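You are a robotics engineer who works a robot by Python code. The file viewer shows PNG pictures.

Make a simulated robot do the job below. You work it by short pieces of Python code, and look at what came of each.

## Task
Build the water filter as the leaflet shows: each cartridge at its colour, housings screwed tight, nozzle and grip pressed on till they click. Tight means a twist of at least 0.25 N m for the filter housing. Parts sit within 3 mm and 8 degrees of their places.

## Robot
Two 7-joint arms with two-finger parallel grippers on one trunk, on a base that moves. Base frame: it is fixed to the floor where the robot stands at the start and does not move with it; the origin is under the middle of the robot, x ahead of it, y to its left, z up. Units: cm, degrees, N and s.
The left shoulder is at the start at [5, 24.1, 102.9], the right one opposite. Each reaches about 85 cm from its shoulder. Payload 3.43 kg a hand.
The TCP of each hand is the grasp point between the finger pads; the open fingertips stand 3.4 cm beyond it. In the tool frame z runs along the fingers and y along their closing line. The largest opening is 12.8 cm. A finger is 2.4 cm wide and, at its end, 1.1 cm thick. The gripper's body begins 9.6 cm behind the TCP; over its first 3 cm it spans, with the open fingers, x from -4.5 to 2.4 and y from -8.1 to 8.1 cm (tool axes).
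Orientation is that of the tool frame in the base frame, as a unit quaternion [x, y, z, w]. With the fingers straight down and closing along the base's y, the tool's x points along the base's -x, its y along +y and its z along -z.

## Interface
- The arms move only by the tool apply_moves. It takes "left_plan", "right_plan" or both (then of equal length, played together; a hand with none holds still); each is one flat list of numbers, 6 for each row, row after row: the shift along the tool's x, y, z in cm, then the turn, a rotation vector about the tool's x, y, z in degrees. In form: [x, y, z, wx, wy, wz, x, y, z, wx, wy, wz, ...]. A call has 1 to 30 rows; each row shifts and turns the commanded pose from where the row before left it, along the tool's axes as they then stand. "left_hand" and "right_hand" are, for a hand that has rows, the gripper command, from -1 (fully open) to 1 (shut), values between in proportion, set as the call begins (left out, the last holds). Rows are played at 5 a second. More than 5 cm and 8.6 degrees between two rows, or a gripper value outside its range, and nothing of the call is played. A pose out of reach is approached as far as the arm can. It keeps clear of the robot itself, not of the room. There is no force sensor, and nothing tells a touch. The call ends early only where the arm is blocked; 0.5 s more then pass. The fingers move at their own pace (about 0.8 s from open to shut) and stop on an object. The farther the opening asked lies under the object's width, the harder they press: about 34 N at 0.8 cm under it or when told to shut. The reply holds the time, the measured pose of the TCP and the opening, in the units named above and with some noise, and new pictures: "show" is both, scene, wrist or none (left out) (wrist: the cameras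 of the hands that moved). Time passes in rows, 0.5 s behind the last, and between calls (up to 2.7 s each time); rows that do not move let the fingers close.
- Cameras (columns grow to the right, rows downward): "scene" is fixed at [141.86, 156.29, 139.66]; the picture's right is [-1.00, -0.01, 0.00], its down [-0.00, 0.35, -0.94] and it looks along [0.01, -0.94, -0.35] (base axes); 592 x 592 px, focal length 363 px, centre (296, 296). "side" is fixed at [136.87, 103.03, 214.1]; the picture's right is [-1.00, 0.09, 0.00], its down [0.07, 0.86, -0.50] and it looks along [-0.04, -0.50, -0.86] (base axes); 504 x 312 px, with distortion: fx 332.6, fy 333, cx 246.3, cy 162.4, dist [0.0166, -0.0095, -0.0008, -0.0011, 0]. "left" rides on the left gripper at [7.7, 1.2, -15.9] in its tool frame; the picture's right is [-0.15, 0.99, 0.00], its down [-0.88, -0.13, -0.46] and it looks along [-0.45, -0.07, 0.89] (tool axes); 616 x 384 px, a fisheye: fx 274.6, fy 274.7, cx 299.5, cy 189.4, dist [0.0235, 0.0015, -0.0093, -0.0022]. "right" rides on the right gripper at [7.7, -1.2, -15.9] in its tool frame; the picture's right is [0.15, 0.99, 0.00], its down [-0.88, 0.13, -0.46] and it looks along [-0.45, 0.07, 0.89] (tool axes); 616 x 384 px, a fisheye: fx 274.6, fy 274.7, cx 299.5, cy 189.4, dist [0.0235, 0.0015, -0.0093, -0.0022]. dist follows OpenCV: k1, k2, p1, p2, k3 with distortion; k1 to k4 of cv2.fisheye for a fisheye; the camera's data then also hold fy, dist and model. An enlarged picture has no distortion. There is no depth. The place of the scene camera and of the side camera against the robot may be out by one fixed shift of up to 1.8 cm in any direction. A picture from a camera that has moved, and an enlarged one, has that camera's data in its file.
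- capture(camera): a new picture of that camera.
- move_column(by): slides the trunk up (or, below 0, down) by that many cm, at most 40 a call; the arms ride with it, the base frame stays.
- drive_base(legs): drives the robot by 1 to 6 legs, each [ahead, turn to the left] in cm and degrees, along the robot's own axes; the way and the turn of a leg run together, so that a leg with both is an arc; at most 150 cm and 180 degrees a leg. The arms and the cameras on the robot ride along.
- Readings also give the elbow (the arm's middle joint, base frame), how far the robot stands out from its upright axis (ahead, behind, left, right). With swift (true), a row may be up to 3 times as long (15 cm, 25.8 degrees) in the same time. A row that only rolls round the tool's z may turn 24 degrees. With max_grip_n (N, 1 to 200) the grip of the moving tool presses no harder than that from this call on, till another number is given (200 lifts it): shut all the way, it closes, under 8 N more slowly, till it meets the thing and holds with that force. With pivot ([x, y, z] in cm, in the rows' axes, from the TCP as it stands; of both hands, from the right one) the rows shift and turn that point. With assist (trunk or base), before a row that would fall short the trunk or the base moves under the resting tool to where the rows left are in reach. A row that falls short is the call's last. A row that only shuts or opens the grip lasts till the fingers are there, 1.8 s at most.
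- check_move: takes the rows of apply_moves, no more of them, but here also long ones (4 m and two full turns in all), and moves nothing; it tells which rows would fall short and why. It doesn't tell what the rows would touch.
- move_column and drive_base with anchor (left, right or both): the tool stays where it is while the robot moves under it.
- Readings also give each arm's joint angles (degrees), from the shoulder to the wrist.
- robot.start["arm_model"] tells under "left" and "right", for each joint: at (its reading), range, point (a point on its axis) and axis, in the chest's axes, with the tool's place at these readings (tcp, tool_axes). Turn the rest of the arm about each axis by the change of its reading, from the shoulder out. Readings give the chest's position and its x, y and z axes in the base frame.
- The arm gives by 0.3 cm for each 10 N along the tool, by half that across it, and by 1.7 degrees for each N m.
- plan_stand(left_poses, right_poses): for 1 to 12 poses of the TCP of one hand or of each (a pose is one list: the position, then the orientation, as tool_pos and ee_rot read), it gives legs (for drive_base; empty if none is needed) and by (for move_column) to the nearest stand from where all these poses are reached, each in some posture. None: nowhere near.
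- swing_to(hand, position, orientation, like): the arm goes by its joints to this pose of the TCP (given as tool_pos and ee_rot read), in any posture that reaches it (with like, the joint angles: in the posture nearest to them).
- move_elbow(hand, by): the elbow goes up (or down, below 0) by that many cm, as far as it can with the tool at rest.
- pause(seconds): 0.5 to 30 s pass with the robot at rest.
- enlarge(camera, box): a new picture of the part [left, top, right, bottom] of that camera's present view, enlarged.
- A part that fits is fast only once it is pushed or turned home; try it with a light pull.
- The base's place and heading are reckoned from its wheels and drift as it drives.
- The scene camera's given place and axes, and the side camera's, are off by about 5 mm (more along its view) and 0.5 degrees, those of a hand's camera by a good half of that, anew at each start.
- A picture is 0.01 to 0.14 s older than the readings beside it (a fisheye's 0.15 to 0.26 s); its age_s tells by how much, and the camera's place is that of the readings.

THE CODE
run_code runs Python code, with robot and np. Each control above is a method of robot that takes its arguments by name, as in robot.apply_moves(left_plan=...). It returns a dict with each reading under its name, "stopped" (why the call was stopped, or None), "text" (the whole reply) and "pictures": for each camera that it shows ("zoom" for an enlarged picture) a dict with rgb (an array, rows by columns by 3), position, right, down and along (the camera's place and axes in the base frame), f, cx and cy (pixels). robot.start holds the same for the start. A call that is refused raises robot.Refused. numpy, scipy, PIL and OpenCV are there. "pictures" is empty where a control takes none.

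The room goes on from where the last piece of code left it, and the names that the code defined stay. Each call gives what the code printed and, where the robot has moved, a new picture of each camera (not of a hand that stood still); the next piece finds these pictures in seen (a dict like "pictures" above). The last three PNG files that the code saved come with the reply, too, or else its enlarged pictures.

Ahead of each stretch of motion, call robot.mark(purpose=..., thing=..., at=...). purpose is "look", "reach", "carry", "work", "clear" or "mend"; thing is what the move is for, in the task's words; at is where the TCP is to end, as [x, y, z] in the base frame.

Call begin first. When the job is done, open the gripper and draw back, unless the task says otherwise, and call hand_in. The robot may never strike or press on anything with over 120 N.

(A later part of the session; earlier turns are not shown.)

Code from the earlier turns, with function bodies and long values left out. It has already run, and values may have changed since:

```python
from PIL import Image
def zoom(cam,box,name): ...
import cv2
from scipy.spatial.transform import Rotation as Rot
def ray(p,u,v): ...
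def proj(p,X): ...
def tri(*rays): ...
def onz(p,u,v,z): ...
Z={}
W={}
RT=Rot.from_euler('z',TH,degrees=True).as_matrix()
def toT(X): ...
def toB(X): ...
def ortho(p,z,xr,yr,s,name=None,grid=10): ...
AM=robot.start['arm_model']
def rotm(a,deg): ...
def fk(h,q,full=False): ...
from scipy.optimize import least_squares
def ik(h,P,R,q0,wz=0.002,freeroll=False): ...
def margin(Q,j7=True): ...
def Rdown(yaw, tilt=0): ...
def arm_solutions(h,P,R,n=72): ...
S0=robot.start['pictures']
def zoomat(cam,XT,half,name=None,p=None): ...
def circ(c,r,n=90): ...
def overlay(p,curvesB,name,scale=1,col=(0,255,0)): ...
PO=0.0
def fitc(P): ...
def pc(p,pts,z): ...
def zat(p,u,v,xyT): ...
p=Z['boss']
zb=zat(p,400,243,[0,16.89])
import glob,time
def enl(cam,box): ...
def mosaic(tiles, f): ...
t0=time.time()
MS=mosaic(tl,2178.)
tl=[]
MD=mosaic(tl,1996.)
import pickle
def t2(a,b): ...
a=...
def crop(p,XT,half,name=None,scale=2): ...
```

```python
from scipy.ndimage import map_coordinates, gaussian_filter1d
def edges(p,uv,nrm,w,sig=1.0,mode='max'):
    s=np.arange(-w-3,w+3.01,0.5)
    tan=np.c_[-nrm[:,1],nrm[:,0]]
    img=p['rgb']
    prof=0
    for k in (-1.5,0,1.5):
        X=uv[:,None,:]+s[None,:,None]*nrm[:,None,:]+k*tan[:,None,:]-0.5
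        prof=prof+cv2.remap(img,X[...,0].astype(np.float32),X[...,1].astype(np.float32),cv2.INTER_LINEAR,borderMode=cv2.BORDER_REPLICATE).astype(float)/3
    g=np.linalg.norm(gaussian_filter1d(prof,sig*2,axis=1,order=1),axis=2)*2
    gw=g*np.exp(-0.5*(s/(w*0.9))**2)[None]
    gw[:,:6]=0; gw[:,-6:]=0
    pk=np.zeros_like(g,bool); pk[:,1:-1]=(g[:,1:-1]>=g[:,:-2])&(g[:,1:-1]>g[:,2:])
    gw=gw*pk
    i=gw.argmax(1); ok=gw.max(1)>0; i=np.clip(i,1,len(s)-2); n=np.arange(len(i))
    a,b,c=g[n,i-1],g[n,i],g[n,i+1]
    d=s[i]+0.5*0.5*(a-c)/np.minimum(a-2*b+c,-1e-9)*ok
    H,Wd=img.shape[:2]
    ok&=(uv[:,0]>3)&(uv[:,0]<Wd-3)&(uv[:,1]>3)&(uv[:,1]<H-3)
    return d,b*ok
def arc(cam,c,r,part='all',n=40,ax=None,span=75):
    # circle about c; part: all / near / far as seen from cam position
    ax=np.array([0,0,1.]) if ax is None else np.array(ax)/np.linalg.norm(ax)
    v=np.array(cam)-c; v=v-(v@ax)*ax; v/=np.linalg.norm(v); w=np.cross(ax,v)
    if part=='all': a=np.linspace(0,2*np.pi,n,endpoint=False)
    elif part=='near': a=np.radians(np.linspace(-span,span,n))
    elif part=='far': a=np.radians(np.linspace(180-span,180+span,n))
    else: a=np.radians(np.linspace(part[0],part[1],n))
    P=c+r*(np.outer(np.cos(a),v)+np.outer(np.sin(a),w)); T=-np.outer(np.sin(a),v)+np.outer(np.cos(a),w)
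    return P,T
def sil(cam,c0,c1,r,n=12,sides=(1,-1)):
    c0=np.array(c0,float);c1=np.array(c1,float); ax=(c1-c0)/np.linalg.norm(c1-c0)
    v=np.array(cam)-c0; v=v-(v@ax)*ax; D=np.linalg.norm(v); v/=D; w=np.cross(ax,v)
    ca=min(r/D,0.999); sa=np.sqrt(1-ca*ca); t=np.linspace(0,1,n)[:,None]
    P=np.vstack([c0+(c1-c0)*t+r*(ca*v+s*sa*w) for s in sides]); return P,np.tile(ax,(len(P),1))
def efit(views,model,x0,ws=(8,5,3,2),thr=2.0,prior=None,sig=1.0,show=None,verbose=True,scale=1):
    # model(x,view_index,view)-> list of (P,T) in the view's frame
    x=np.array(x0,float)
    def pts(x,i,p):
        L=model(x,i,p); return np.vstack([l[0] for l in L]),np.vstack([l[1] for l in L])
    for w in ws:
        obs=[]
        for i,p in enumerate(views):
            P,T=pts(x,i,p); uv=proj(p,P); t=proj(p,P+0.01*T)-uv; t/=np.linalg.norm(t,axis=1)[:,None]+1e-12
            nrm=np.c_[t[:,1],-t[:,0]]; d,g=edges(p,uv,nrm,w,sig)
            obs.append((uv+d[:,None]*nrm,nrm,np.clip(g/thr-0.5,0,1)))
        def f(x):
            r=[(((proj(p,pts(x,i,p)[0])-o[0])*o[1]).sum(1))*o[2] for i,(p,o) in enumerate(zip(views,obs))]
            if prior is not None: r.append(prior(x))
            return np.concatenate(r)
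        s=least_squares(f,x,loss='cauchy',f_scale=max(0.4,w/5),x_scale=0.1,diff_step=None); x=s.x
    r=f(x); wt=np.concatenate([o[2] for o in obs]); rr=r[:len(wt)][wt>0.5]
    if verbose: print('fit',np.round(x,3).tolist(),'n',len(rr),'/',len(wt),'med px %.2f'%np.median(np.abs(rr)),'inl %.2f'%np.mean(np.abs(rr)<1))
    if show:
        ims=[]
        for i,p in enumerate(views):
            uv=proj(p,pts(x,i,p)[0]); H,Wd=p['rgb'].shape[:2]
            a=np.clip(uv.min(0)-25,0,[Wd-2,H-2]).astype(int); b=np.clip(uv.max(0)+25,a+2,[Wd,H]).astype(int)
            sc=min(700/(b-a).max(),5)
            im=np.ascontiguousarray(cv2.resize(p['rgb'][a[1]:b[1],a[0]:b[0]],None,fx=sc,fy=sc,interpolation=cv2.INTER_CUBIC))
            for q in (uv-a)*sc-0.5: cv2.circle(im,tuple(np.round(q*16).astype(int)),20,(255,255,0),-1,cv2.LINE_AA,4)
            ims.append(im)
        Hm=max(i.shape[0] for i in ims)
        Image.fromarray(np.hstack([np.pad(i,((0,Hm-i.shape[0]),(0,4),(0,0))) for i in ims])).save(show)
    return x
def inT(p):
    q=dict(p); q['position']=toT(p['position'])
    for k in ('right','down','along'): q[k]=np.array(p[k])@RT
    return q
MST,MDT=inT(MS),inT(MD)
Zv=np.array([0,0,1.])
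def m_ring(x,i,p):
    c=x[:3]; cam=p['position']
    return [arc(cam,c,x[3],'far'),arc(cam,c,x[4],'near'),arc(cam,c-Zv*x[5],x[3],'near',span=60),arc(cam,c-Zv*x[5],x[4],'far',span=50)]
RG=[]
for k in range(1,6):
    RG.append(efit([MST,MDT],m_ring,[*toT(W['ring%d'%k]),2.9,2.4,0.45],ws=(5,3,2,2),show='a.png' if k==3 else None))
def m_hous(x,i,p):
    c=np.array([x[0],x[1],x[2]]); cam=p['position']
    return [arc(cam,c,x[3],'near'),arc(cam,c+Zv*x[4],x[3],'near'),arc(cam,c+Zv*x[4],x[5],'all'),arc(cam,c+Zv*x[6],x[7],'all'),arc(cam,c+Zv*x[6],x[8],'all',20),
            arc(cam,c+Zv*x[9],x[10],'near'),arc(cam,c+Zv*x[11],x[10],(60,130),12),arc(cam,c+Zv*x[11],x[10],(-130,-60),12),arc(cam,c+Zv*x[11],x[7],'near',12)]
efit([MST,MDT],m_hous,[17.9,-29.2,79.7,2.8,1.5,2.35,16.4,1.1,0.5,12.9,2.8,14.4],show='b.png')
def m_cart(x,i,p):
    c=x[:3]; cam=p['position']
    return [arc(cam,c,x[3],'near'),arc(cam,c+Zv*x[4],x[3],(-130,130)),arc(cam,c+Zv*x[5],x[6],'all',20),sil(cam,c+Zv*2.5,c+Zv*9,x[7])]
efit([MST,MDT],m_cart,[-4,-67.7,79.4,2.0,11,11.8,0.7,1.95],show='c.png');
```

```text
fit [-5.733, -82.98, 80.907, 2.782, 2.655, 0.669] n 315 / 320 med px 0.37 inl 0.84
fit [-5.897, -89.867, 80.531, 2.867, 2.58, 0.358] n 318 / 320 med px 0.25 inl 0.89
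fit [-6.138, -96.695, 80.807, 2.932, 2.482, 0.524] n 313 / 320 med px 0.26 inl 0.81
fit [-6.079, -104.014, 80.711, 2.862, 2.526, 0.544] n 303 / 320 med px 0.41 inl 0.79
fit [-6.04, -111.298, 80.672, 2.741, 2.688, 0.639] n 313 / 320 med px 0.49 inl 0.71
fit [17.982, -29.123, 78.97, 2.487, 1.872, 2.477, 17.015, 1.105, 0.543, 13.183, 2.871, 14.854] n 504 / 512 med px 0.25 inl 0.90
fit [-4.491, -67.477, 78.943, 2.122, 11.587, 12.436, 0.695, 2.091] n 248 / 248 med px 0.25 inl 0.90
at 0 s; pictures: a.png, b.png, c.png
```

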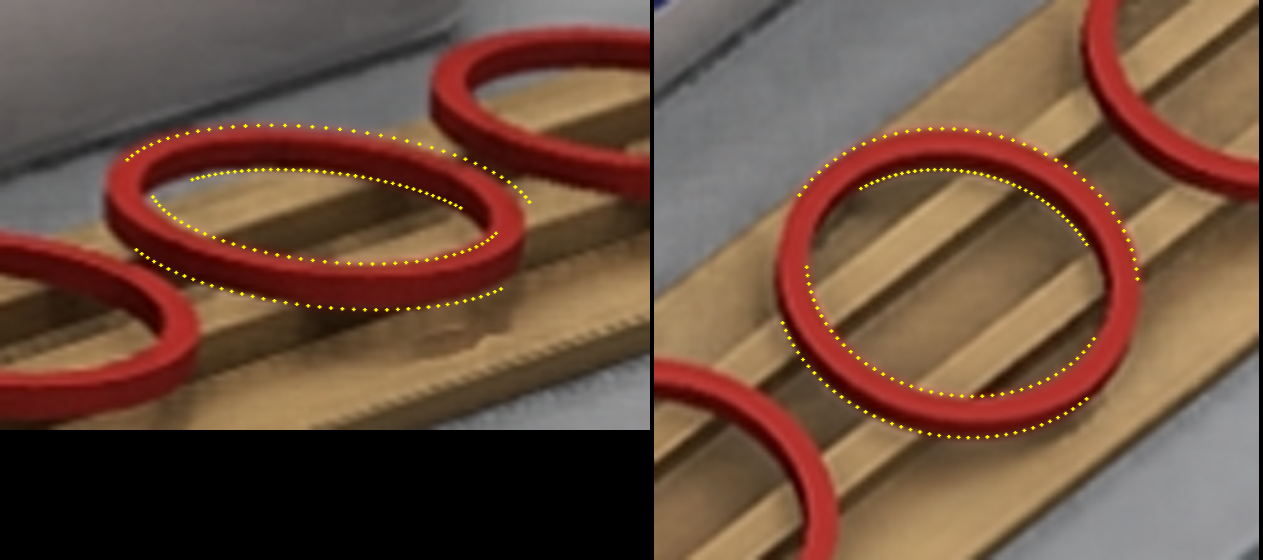

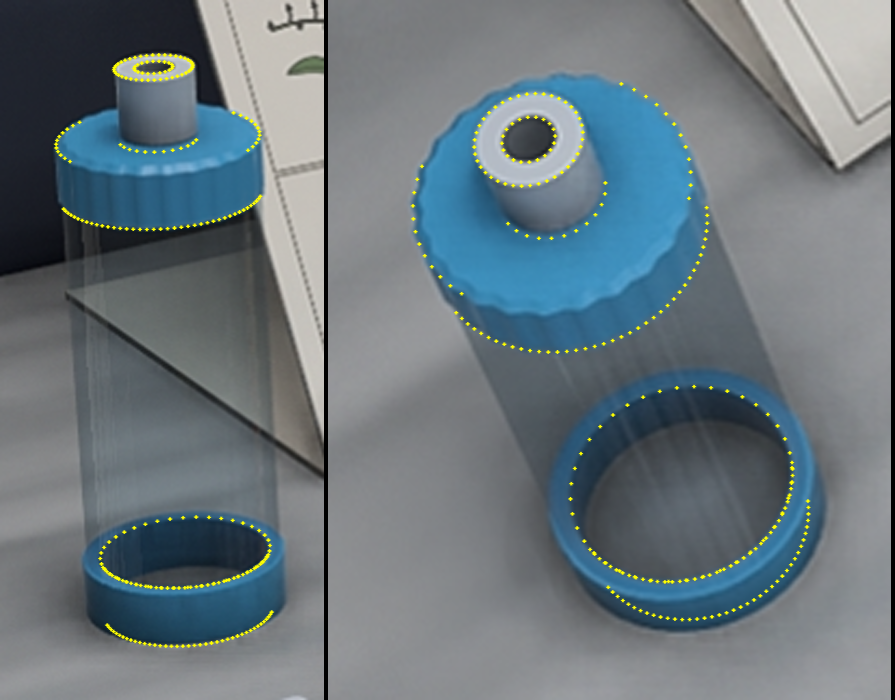

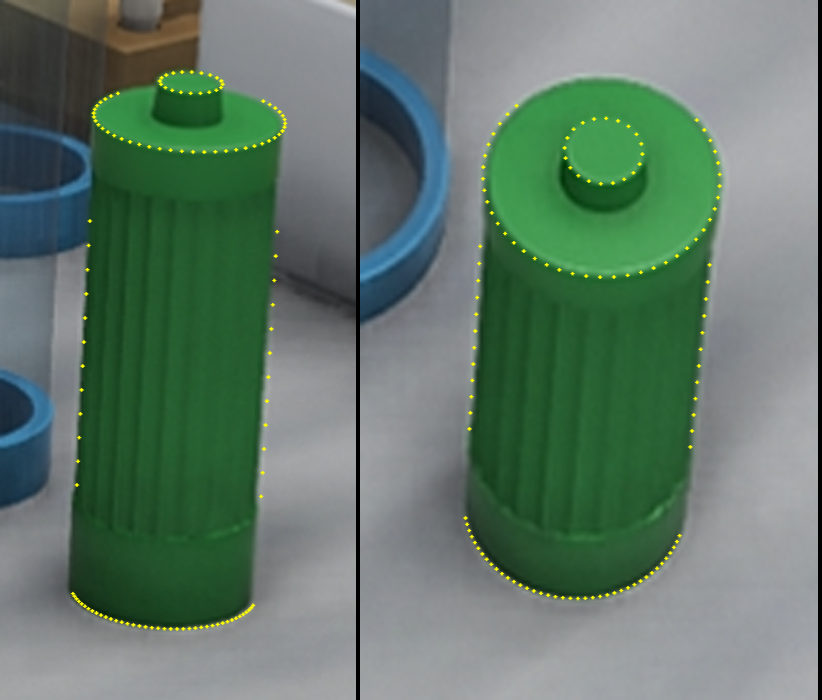

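```python
LOG=[]
def brief(r):
    print('t',r.get('t'),'stopped',r.get('stopped'))
    for k in r:
        if k.startswith('right') or k.startswith('robot x') or k.startswith('chest pos') or 'short' in k: print('  ',k,r[k])
    LOG.append({k:v for k,v in r.items() if k!='pictures'})
robot.mark(purpose='reach',thing='O-ring',at=[float(v) for v in toB([-6.1,-111.3,83.6])])
r=robot.move_column(by=18); brief(r)
r=robot.drive_base(legs=[[24.2,0],[12.8,36.6]]); brief(r)
print(r['text'])
print(toT([*r['robot x, y, heading'][:2],0]))
```

```text
t 2.8 stopped None
   right_tool_pos [35.55, -11.34, 125.04]
   right_ee_rot [0.0, 1.0, -0.001, 0.0]
   right_gripper_width 12.79
   right_joint angles [118.8, 29.0, -72.5, 97.9, -57.7, 115.1, -99.7]
   right_elbow [29.27, -37.47, 134.84]
   robot x, y, heading [-0.2, 0.65, 0.1]
   chest position [0.07, -0.01, 120.91]
t 6.4 stopped None
   right_tool_pos [71.79, 15.74, 125.07]
   right_ee_rot [-0.314, 0.949, 0.001, 0.0]
   right_gripper_width 12.79
   right_joint angles [118.8, 28.9, -72.5, 97.8, -57.7, 115.1, -99.7]
   right_elbow [82.53, -8.62, 135.02]
   robot x, y, heading [36.67, 4.34, 36.6]
   chest position [36.69, 3.83, 120.96]
t: 6.4
left_tool_pos: [65.04, 53.73, 120.44]
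left_ee_rot: [-0.315, 0.949, 0.0, -0.001]
left_gripper_width: 12.81
left_joint angles: [112.7, 32.2, -84.0, 68.0, -78.0, 113.6, -140.6]
left_elbow: [37.42, 52.95, 131.85]
right_tool_pos: [71.79, 15.74, 125.07]
right_ee_rot: [-0.314, 0.949, 0.001, 0.0]
right_gripper_width: 12.79
right_joint angles: [118.8, 28.9, -72.5, 97.8, -57.7, 115.1, -99.7]
right_elbow: [82.53, -8.62, 135.02]
trunk travel left (down, up): [-38.0, 2.1]
robot x, y, heading: [36.67, 4.34, 36.6]
stands out: [57.2, 28.0, 45.4, 44.1]
chest position: [36.69, 3.83, 120.96]
chest axes: [[0.8027, 0.5964, 0.0004], [-0.5964, 0.8027, 0.0006], [0.0001, -0.0007, 1.0]]
[ -39.02 -148.99    0.  ]
at 6 s; pictures: scene, right, left, side
```

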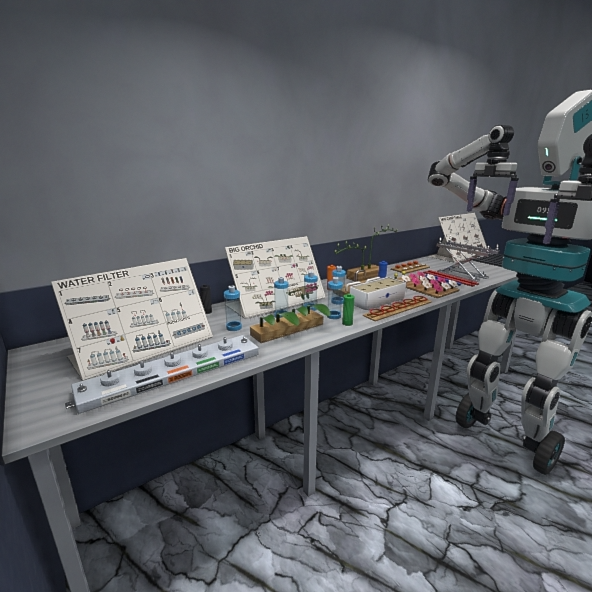

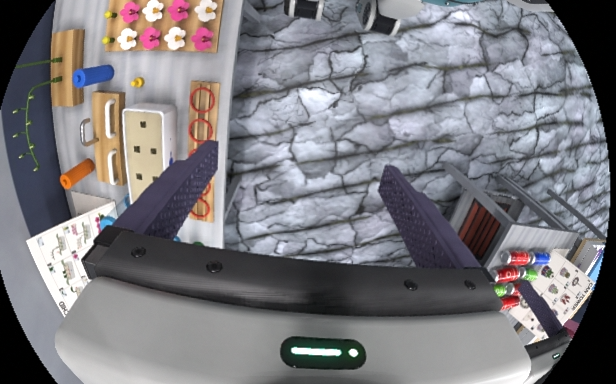

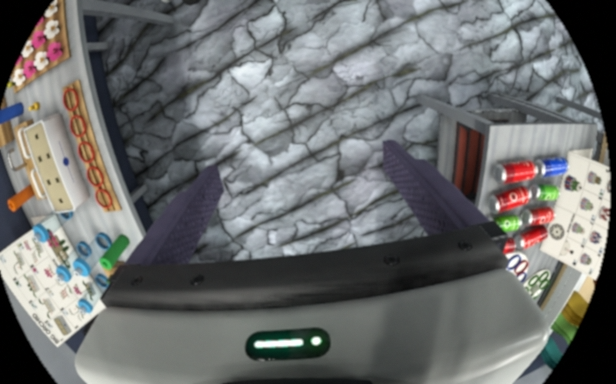

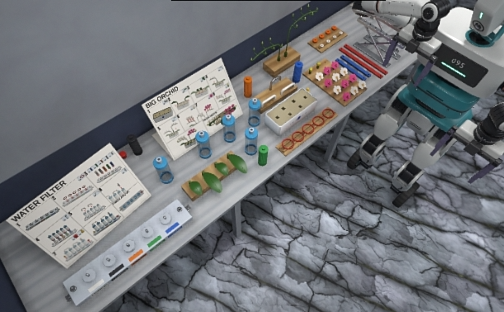

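```python
print({k:v for k,v in seen['right'].items() if k!='rgb'})
np.set_printoptions(precision=4)
for i in range(3):
    r=robot.capture(camera='right'); p=r['pictures']['right']; print(r.keys(),p['position'],p['right'],p['along'])
a=enl('right',[110,50,230,190]); print({k:v for k,v in a.items() if k!='rgb'},a['rgb'].shape)
Image.fromarray(a['rgb']).save('a.png')
a=enl('scene',[425,115,545,235]); Image.fromarray(a['rgb']).save('b.png'); Z['hand']=a
np.set_printoptions(precision=2)
print(toT(onz(seen['left'],490,125,80)),toT(onz(seen['left'],420,95,0)))
```

```text
{'position': array([ 66.37,  10.22, 140.93]), 'right': array([-0.71,  0.71, -0.  ]), 'down': array([0.63, 0.63, 0.46]), 'along': array([ 0.32,  0.32, -0.89]), 'f': 274.6, 'cx': 299.5, 'cy': 189.4, 'fy': 274.7, 'dist': array([ 0.02,  0.  , -0.01, -0.  ]), 'model': 'fisheye', 'age_s': 0.231}
dict_keys(['stopped', 'text', 'taken', 'pictures']) [ 66.37  10.22 140.93] [-0.7072  0.707  -0.0001] [ 0.3221  0.322  -0.8902]
dict_keys(['stopped', 'text', 'taken', 'pictures']) [ 66.37  10.22 140.93] [-0.7072  0.707  -0.0001] [ 0.3221  0.322  -0.8902]
dict_keys(['stopped', 'text', 'taken', 'pictures']) [ 66.37  10.22 140.93] [-0.7072  0.707  -0.0001] [ 0.3221  0.322  -0.8902]
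{'position': array([ 66.37,  10.22, 140.93]), 'right': array([-0.7072,  0.707 , -0.0001]), 'down': array([0.6294, 0.6297, 0.4555]), 'along': array([ 0.3221,  0.322 , -0.8902]), 'f': 919.2, 'cx': 843.9, 'cy': 613.7, 'age_s': 0.231} (616, 616, 3)
[-107.03  -86.65   80.  ] [-122.36  -80.76    0.  ]
at 6 s; pictures: a.png, b.png
```

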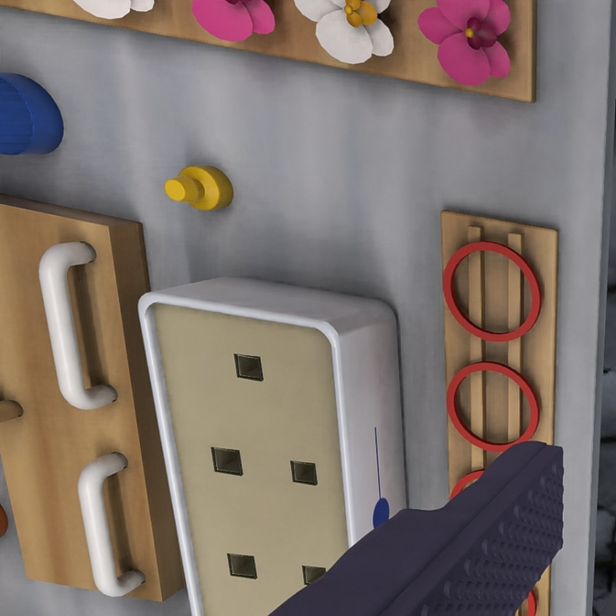

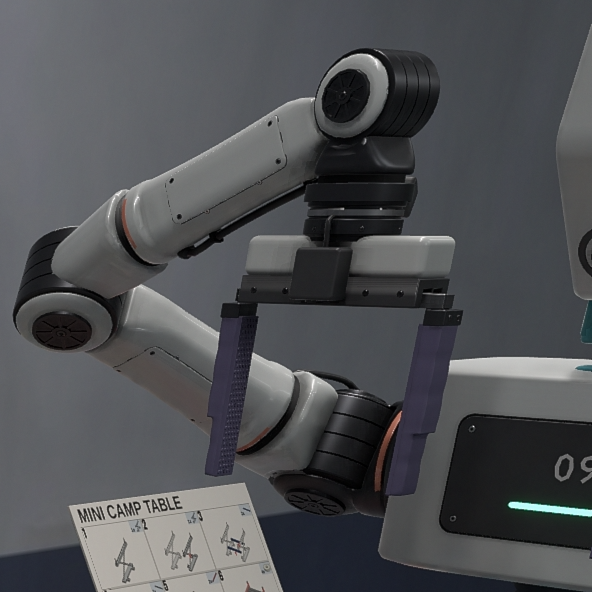

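```python
from scipy.spatial.transform import Slerp
# world frame W = table axes; DR = drift of the reported frame (x,y,deg, about the robot) and z offset
ST={'cmd':{}, 'last':r}
DR={'R':np.eye(3),'t':np.zeros(3)}   # W = R @ toT(B) + t
def B2W(X): return toT(X)@DR['R'].T+DR['t']
def W2B(X): return toB((np.array(X,float)-DR['t'])@DR['R'])
def RB2W(R): return DR['R']@RT.T@R
def RW2B(R): return RT@DR['R'].T@R
def RWy(yaw,tilt=0,side=0):
    # yaw counted from the robot's heading along the table (+Y of the table)
    return Rot.from_euler('ZYX',[yaw+90,-tilt,side],degrees=True).as_matrix()@np.diag([-1,1,-1.])
def yawtilt(RW):
    e=Rot.from_matrix(RW@np.diag([-1,1,-1.])).as_euler('ZYX',degrees=True)
    return np.array([(e[0]-90+180)%360-180,-e[1],e[2]])
def meas(r,h='right'):
    return np.array(r[h+'_tool_pos'],float),Rot.from_quat(r[h+'_ee_rot']).as_matrix()
def blend(wps,rad):
    # wps: n x 6 (x,y,z,yaw,tilt,side); corners rounded by quadratic Beziers
    wps=np.array(wps,float); wgt=np.array([1,1,1,.58,.58,.58])
    L=lambda a:max(np.linalg.norm(a[:3]),np.linalg.norm(a[3:])*.58)
    out=[wps[0]]
    for i in range(1,len(wps)-1):
        a,b,c=wps[i-1:i+2]; rr=rad[i-1] if hasattr(rad,'__len__') else rad
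        fa=min(rr/max(L(b-a),1e-6),1.0 if i==1 else 0.5); fc=min(rr/max(L(c-b),1e-6),1.0 if i==len(wps)-2 else 0.5)
        p0=b+(a-b)*fa; p2=b+(c-b)*fc
        for t in np.linspace(0,1,25): out.append((1-t)**2*p0+2*t*(1-t)*b+t*t*p2)
    out.append(wps[-1]); out=np.array(out)
    d=np.diff(out,axis=0); ds=np.maximum(np.linalg.norm(d[:,:3],axis=1),np.linalg.norm(d[:,3:],axis=1)*.58)
    keep=np.r_[True,ds>1e-7]; s=np.r_[0,np.cumsum(ds)]
    return out[keep],s[keep]
def timing(S,vmax=4.8,v0=1.6,v1=1.0,acc=1.5,n=None):
    def prof(n,vm): 
        k=np.arange(n); return np.minimum(vm,np.minimum(v0+acc*k,v1+acc*k[::-1]))
    m=1
    while prof(m,vmax).sum()<S: m+=1
    if n: m=max(m,n)
    v=prof(m,vmax); return np.cumsum(v)*S/v.sum()
def sample(wps,rad=8,n=None,**kw):
    c,s=blend(wps,rad)
    if len(c)<2: return np.array([c[0]]*(n or 1))
    t=timing(s[-1],n=n,**kw)
    return np.array([np.interp(t,s,c[:,j]) for j in range(6)]).T
def rows_from(h,poses,start=None):
    p,R=start or ST['cmd'][h]; rows=[]
    for q in poses:
        p2=W2B(q[:3]); R2=RW2B(RWy(*q[3:]))
        rows.append(np.r_[R.T@(p2-p),np.degrees(Rot.from_matrix(R.T@R2).as_rotvec())]); p,R=p2,R2
    return np.array(rows),(p,R)
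def cur(h='right',near=None):
    p,R=ST['cmd'][h]; e=yawtilt(RB2W(R))
    ref=ST.get('yaw'+h,0) if near is None else near
    e[0]+=360*np.round((ref-e[0])/360)
    return np.r_[B2W(p),e]
def full(w):
    w=list(w); return np.array(w+[0]*(6-len(w)),float)
def plan(wps,h='right',**kw): return sample([cur(h)]+[full(w) for w in wps],**kw)
def check(poses,h='right'):
    rows,_=rows_from(h,poses)
    while len(rows)>30:
        poses=np.vstack([poses[1:-1:2],poses[-1:]]); rows,_=rows_from(h,poses)
    return robot.check_move(**{h+'_plan':rows.ravel().tolist()})['text']
def gcmd(w): return float(np.clip(1-w/6.4,-1,1))
def report(r):
    ST['last']=r; LOG.append({k:v for k,v in r.items() if k!='pictures'})
    p,R=meas(r); c=cur(); e=yawtilt(RB2W(R)); e[0]+=360*np.round((c[3]-e[0])/360)
    print('t',r['t'],'stopped:',r['stopped'],{k:v for k,v in r.items() if 'short' in k} or '')
    print(' tcp',B2W(p),e,'| meas-cmd',B2W(p)-c[:3],e-c[3:],'| w',r['right_gripper_width'])
    print(' q',r['right_joint angles'],'elbow',B2W(r['right_elbow']),'chest',B2W(r['chest position']))
def go(poses,width=None,left=None,show='none',**kw):
    rows,end=rows_from('right',poses); a=dict(right_plan=rows.ravel().tolist(),**kw)
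    if show!='none': a['show']=show
    if width is not None: a['right_hand']=gcmd(width)
    if left is not None:
        lr,lend=rows_from('left',left); a['left_plan']=lr.ravel().tolist()
    r=robot.apply_moves(**a)
    ST['cmd']['right']=end; ST['yawright']=poses[-1][3]
    if left is not None: ST['cmd']['left']=lend
    report(r)
    if r['stopped']: print(r['text'])
    return r
def mark(purpose,thing,atW): robot.mark(purpose=purpose,thing=thing,at=[round(float(v),1) for v in W2B(atW[:3])])
r=LOG[-1]
hd=Rot.from_euler('z',36.6,degrees=True).as_matrix()
for h in ('left','right'): ST['cmd'][h]=(np.array(r[h+'_tool_pos'],float),hd@np.diag([-1,1,-1.]))
print(cur(),cur('left'))
PL=plan([[-72,-121,76,0]],h='left')
PR=plan([[-6.1,-111.3,108,0],[-6.1,-111.3,91,0]],rad=14,n=len(PL))
print(len(PL),len(PR)); print(PR[:,:3])
print(check(PR)); print(check(PL,'left'))
```

```text
[ -27.23 -114.    125.07   -0.01   -0.      0.  ] [-61.75 -96.77 120.44  -0.01  -0.     0.  ]
14 14
[[ -26.28 -113.88  124.3 ]
 [ -24.43 -113.65  122.81]
 [ -21.69 -113.3   120.59]
 [ -18.83 -112.93  118.29]
 [ -15.99 -112.57  115.96]
 [ -13.35 -112.23  113.39]
 [ -11.05 -111.93  110.52]
 [  -9.15 -111.69  107.37]
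 [  -7.7  -111.51  103.98]
 [  -6.73 -111.38  100.42]
 [  -6.21 -111.31   96.77]
 [  -6.1  -111.3    93.69]
 [  -6.1  -111.3    91.77]
 [  -6.1  -111.3    91.  ]]
every row is in reach
every row is in reach
at 6 s; pictures: scene, side
```

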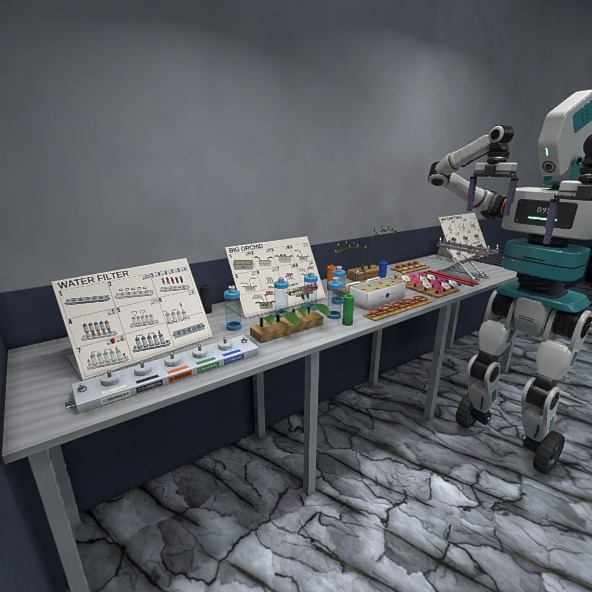

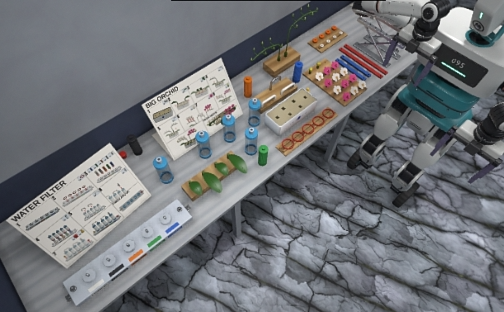

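```python
MNT={'dp':np.zeros(3),'dr':np.zeros(3)}   # correction of the right camera's mount, in camera axes (cm, deg)
def camR(p): return np.array([p['right'],p['down'],p['along']],float).T
def setpose(p,pos,R):
    q=dict(p); q['position']=pos; q['right'],q['down'],q['along']=R.T; return q
def orth(R):
    u,s,vt=np.linalg.svd(R); return u@vt
def hW(p,mnt=None,dr=None):
    mnt=mnt or MNT; dr=dr or DR
    R=orth(camR(p)); pos=np.array(p['position'])+R@mnt['dp']; R=R@Rot.from_rotvec(mnt['dr'],degrees=True).as_matrix()
    return setpose(p,toT(pos)@dr['R'].T+dr['t'],dr['R']@RT.T@R)
def grab(): return robot.capture(camera='right')['pictures']['right']
def htile(base,XW,half=51):
    u,v=proj(hW(base),XW)[0]
    u=int(np.clip(round(u),half,616-half)); v=int(np.clip(round(v),half,384-half))
    return enl('right',[u-half,v-half,u+half,v+half])
def hmosaic(boxes,f=1500.): return mosaic([enl('right',b) for b in boxes],f)
HV={}
b=grab()
HV[0]=dict(raw=b,tiles=[enl('right',[x,y,x+102,y+102]) for x,y in [(60,40),(130,0),(140,70),(60,110),(345,130),(170,120)]],read=LOG[-1])
for i,t in enumerate(HV[0]['tiles']): print(t['f'],t['cx'],t['cy'],t['rgb'].shape)
Image.fromarray(np.hstack([HV[0]['tiles'][i]['rgb'] for i in (5,4)])).save('a.png')
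v=hW(HV[0]['tiles'][2])
def overlayW(v,curves,name,scale=1): overlay(v,curves,name,scale)
overlayW(v,[circ(x[:3],2.85) for x in RG],'b.png')
```

```text
755.8 1031.0 700.8 (616, 616, 3)
980.4 857.4 944.1 (616, 616, 3)
1268.0 885.4 680.2 (616, 616, 3)
924.4 1119.2 442.4 (616, 616, 3)
1420.7 -237.3 357.3 (616, 616, 3)
1475.0 764.3 417.8 (616, 616, 3)
at 6 s; pictures: a.png, b.png
```

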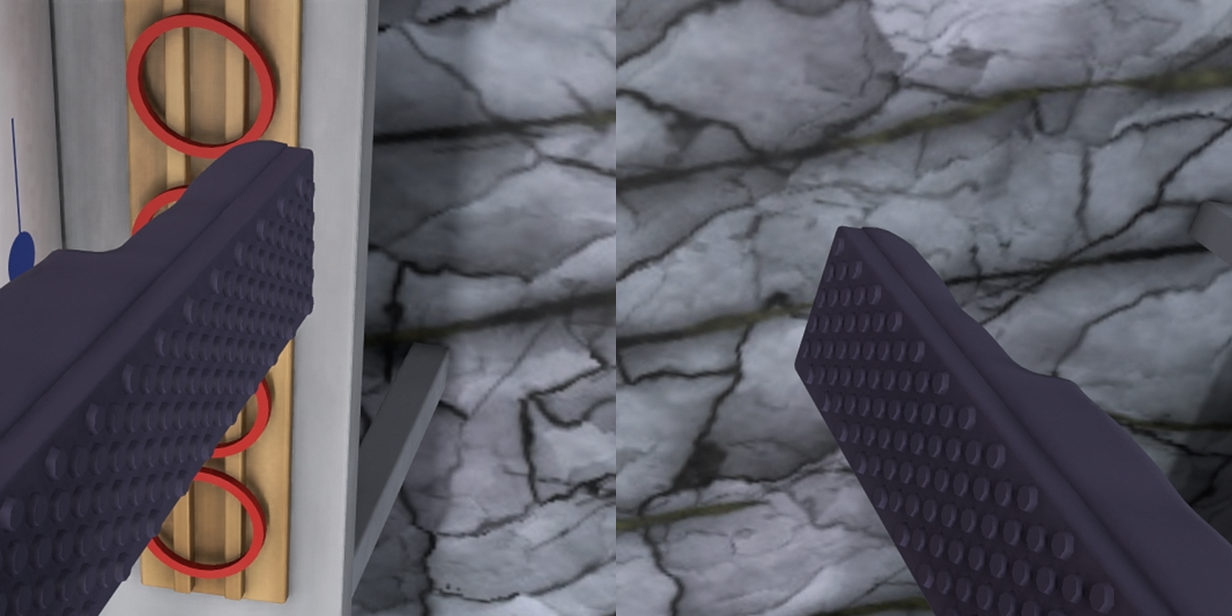

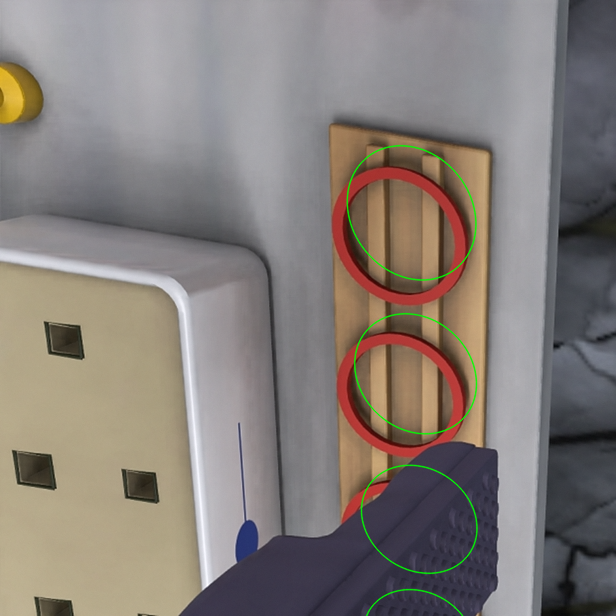

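```python
print(toT(onz(HV[0]['tiles'][2],401,236,80.7)))
PL=plan([[-72,-121,76,0]],h='left')
PR=plan([[-5.7,-110.4,108,0],[-5.7,-110.4,90,0]],rad=14,n=len(PL))
PL=plan([[-72,-121,76,0]],h='left',n=len(PR))
mark('reach','O-ring',[-5.7,-110.4,83.8])
r=go(PR,width=7.0,left=PL)
print(r['left_joint angles'],r['stands out'])
```

```text
[  -5.54 -110.3    80.7 ]
t 9.7 stopped: None 
 tcp [  -5.72 -110.08   89.78] [ 0.   -0.14 -0.07] | meas-cmd [-0.02  0.32 -0.22] [ 0.   -0.14 -0.07] | w 6.98
 q [91.5, 69.6, -106.5, 115.3, -96.1, 76.3, -133.7] elbow [  13.83 -131.67  120.92] chest [ -38.55 -149.22  121.15]
[69.8, 74.6, -115.6, 122.3, -122.9, 56.7, -120.9] [43.9, 28.0, 60.2, 59.1]
at 10 s; pictures: scene, right, left, side
```

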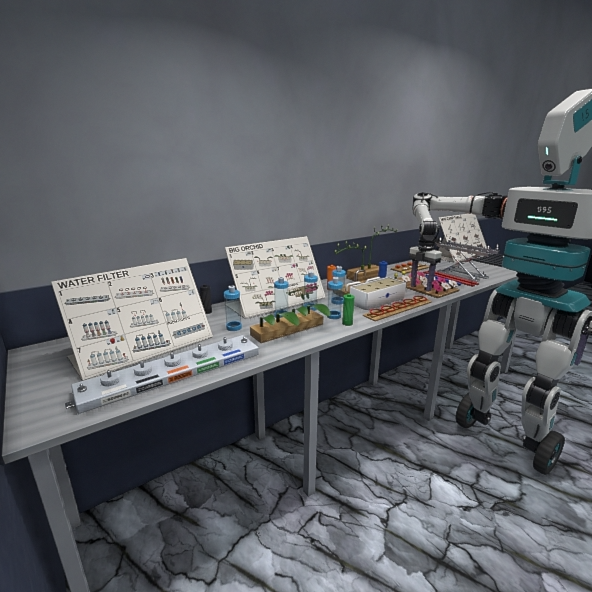

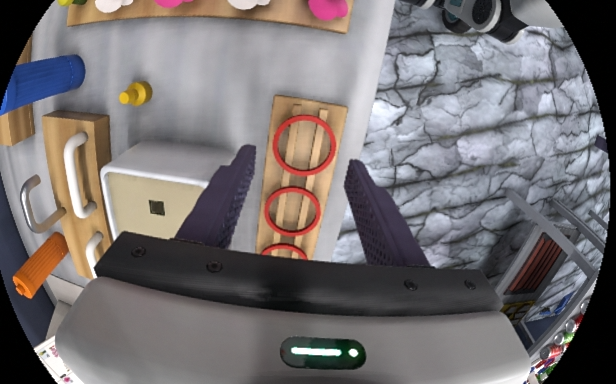

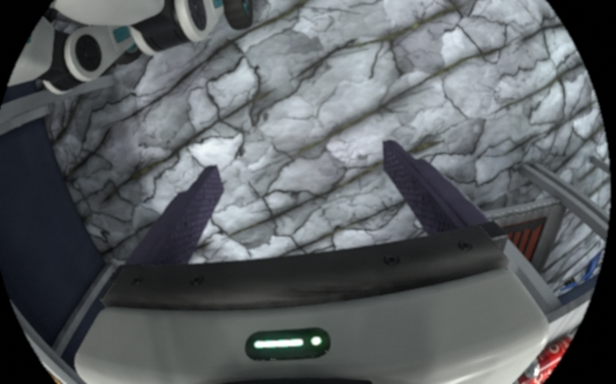

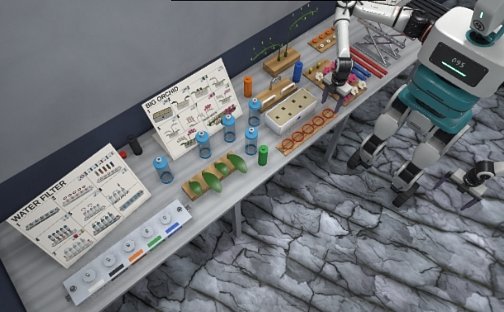

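```python
NOM=None
def toolfromcam(p):
    # tool pose (B) implied by a raw right picture
    R=orth(camR(p))@RCT.T; return np.array(p['position'])-R@PCT,R
p0=S0['right']; Rt0=np.diag([-1,1,-1.])
# nominal mount from several readings
Ps=[];Rs=[]
for p,rd in [(S0['right'],robot.start),(HV[0]['raw'],HV[0]['read'])]:
    t,R=meas(rd); Ps.append(R.T@(p['position']-t)); Rs.append(R.T@orth(camR(p)))
np.set_printoptions(precision=4); print(Ps,Rs)
b=grab(); t,R=meas(r); print(R.T@(b['position']-t),R.T@orth(camR(b)))
print(seen['right']['position'],b['position'])
np.set_printoptions(precision=2)
HV[1]=dict(raw=b,tiles=[enl('right',[x,y,x+102,y+102]) for x,y in [(252,90),(245,165),(190,125),(325,135),(85,50),(100,135),(20,100),(0,160)]],read=LOG[-1])
Image.fromarray(np.hstack([HV[1]['tiles'][i]['rgb'] for i in (2,0,3)])).save('a.png')
Z['h1s']=zoomat('scene',[-6,-111,86],30,'b.png')
Z['h1d']=zoomat('side',[-6,-111,86],40,'c.png')
```

```text
[array([  7.65  ,  -1.2218, -15.8776]), array([  7.6328,  -1.1677, -15.867 ])] [array([[ 0.1477, -0.8805, -0.4505],
       [ 0.989 ,  0.13  ,  0.0702],
       [-0.0033, -0.4559,  0.89  ]]), array([[ 0.146 , -0.881 , -0.45  ],
       [ 0.9893,  0.1309,  0.0647],
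       [ 0.0019, -0.4547,  0.8907]])]
[  7.8526  -0.8929 -15.9491] [[ 0.1484 -0.8804 -0.4504]
 [ 0.9889  0.1318  0.0683]
 [-0.0008 -0.4555  0.8902]]
[ 82.02  -4.55 105.75] [ 82.02  -4.55 105.75]
at 10 s; pictures: a.png, b.png, c.png
```

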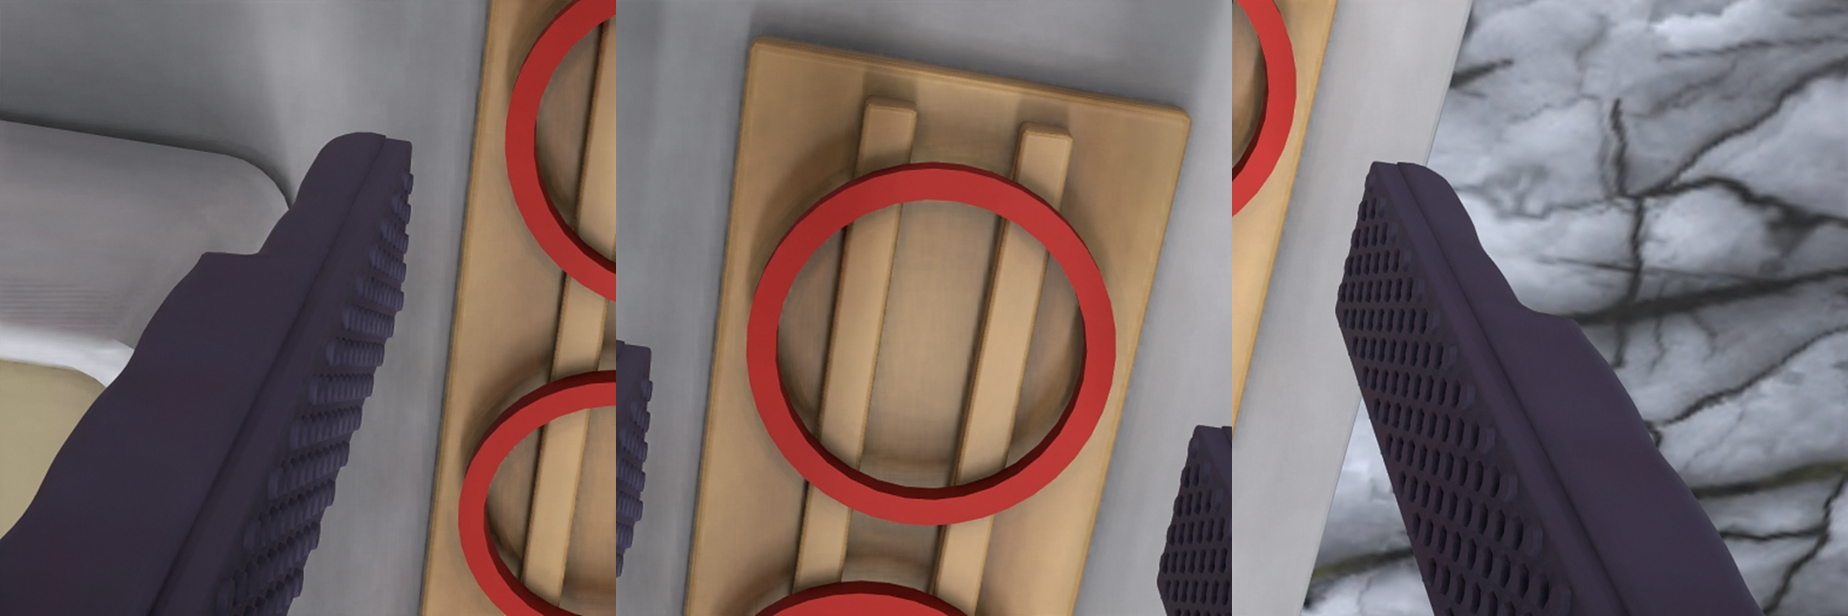

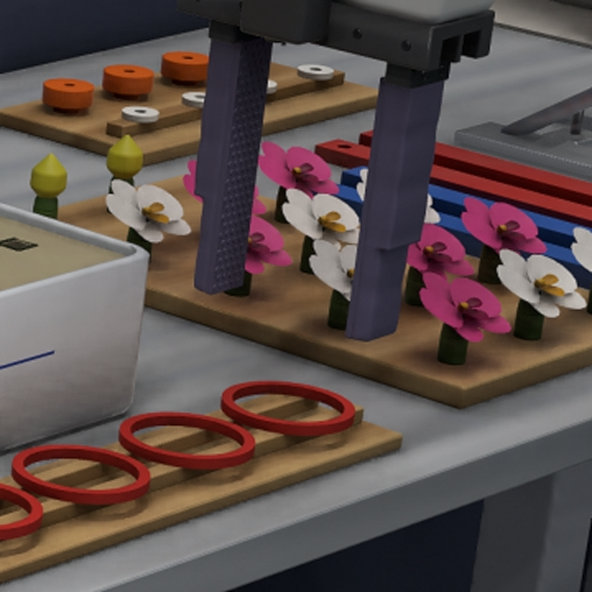

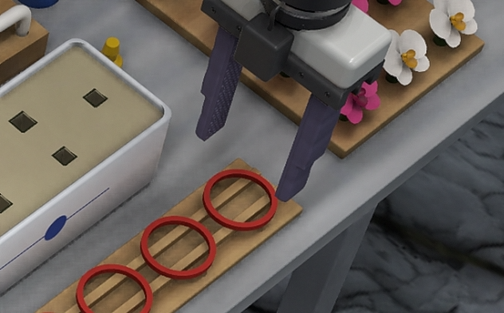

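```python
np.set_printoptions(precision=3)
Rt0=np.array(AM['right']['tool_axes']).T
RCT=orth(Rt0.T@camR(S0['right'])); print(RCT)
az=np.radians(8.5); el=np.radians(27.1)
rt=np.array([np.sin(az),np.cos(az),0]); al=np.array([-np.sin(el)*np.cos(az),np.sin(el)*np.sin(az),np.cos(el)])
RCT=np.array([rt,np.cross(al,rt),al]).T; print(RCT)
PCT=np.array([7.70,-1.15,-15.86])
def toolW(p):
    t,R=toolfromcam(p); return B2W(t),RB2W(R)
for k in (0,1):
    t,R=toolW(HV[k]['raw']); print(t,yawtilt(R))
print(cur())
def hT(p,mnt=None):
    mnt=mnt or MNT
    return setpose(p,PCT+RCT@mnt['dp'],RCT@Rot.from_rotvec(mnt['dr'],degrees=True).as_matrix())
# fingertip pad corners: (tile, u, v, side, opening, near/far corner)
FT=[(HV[0]['tiles'][5],314,151,-1,12.8,1),(HV[0]['tiles'][4],838-616,227,1,12.8,1),(HV[0]['tiles'][4],795-616,364,1,12.8,-1),
    (HV[1]['tiles'][2],412,142,-1,7.0,1),(HV[1]['tiles'][3],1372-1232,162,1,7.0,1),(HV[1]['tiles'][3],1336-1232,314,1,7.0,-1)]
for t,u,v,s,w,c in FT: print(s,w,c,onz(hT(t),u,v,3.4))
vs=[hW(HV[0]['tiles'][2]),hW(HV[1]['tiles'][0])]
def m_ring(x,i,p):
    c=x[:3]; cam=p['position']
    return [arc(cam,c,x[3],'far',span=80),arc(cam,c,x[4],'near',span=80),arc(cam,c-Zv*x[5],x[3],'near',span=55),arc(cam,c-Zv*x[5],x[4],'far',span=55)]
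X,e=tri(ray(vs[0],401,236),ray(vs[1],931-616,345)); print(X,e)
x=efit(vs,m_ring,[*X,2.9,2.45,0.4],ws=(14,8,5,3,2),show='a.png')
for v in vs: efit([v],m_ring,x,ws=(8,5,3,2),prior=lambda y:np.array([(y[2]-x[2])*100]))
```

```text
[[ 0.148 -0.88  -0.45 ]
 [ 0.989  0.131  0.068]
 [-0.001 -0.456  0.89 ]]
[[ 0.148 -0.88  -0.451]
 [ 0.989  0.132  0.067]
 [ 0.    -0.456  0.89 ]]
[ -27.165 -113.946  125.069] [-0.104 -0.004 -0.008]
[  -5.99  -110.237   89.869] [ 0.039 -0.152 -0.027]
[  -5.7 -110.4   90.     0.    -0.     0. ]
-1 12.8 1 [ 1.038 -6.267  3.4  ]
1 12.8 1 [1.046 6.6   3.4  ]
1 12.8 -1 [-1.222  6.609  3.4  ]
-1 7.0 1 [ 1.053 -3.386  3.4  ]
1 7.0 1 [1.048 3.71  3.4  ]
1 7.0 -1 [-1.297  3.737  3.4  ]
[  -6.34  -110.756   83.014] [0.026529637111788223, 0.026529637111818938]
fit [-6.309, -110.776, 83.387, 2.79, 2.673, 0.754] n 219 / 320 med px 0.77 inl 0.59
fit [-6.364, -110.702, 83.387, 2.841, 2.393, 0.025] n 159 / 160 med px 0.07 inl 0.99
fit [-6.333, -110.784, 83.387, 2.786, 2.682, 0.787] n 121 / 160 med px 0.67 inl 0.65
at 10 s; pictures: a.png
```

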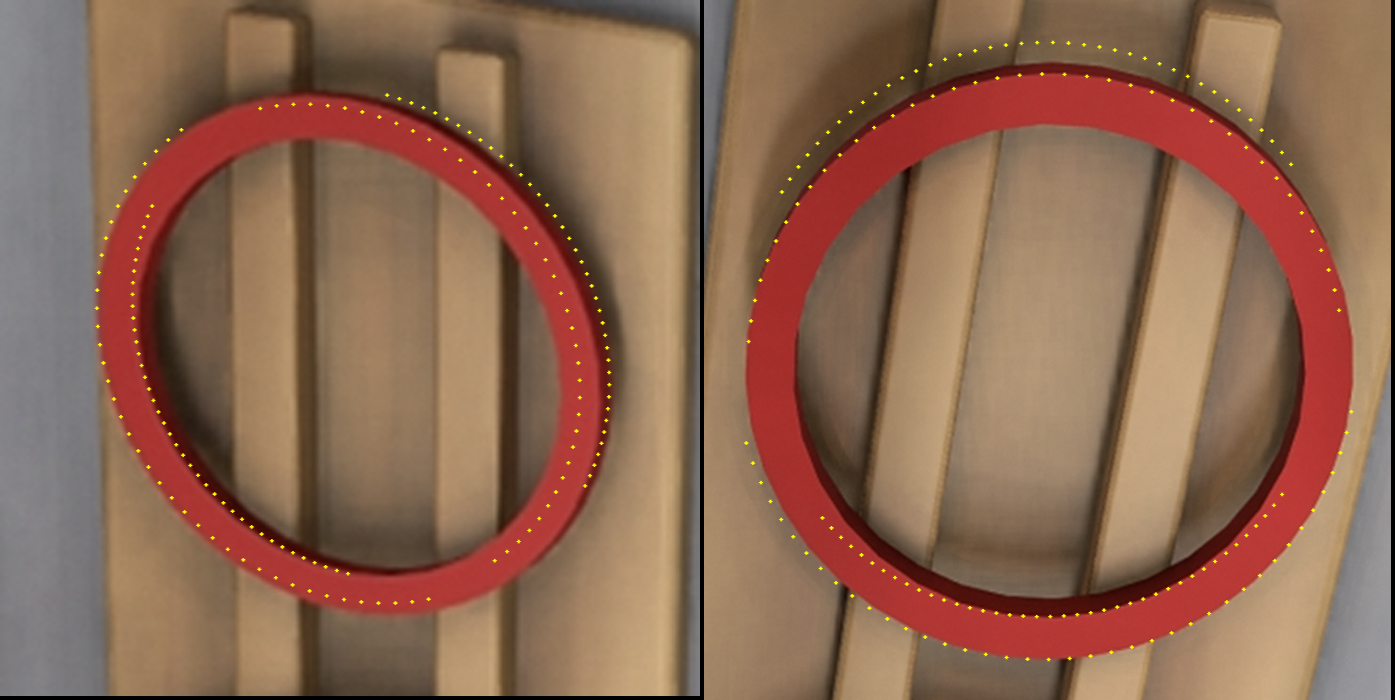

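```python
a=zoomat('scene',[-6,-111,86],22); b_=zoomat('side',[-6,-111,86],30)
def up(p,s):
    q=dict(p); q['rgb']=cv2.resize(p['rgb'],None,fx=s,fy=s,interpolation=cv2.INTER_CUBIC)
    for k in ('f','cx','cy'): q[k]=p[k]*s
    return q
Z['a']=up(a,1.5); Z['b']=up(b_,2.5)
Image.fromarray(Z['a']['rgb']).save('a.png'); Image.fromarray(Z['b']['rgb']).save('b.png')
for z in (80.7,81.5,82.3):
    X=onz(vs[1],931-616,345,z); rr=np.linalg.norm(onz(vs[1],748-616,345,z)-X)
    print(z,X); efit([vs[1]],m_ring,[*X,rr,rr*0.84,0.4],ws=(8,5,3,2),prior=lambda y:np.array([(y[2]-z)*1000]),show='c.png')
```

```text
80.7 [  -6.501 -110.06    80.7  ]
fit [-6.536, -109.845, 80.7, 3.041, 2.584, 0.743] n 141 / 160 med px 0.31 inl 0.90
81.5 [  -6.448 -110.31    81.5  ]
fit [-6.483, -110.1, 81.5, 2.941, 2.503, 0.746] n 145 / 160 med px 0.34 inl 0.89
82.3 [  -6.395 -110.56    82.3  ]
fit [-6.429, -110.357, 82.3, 2.844, 2.421, 0.725] n 145 / 160 med px 0.33 inl 0.90
at 10 s; pictures: a.png, b.png, c.png
```

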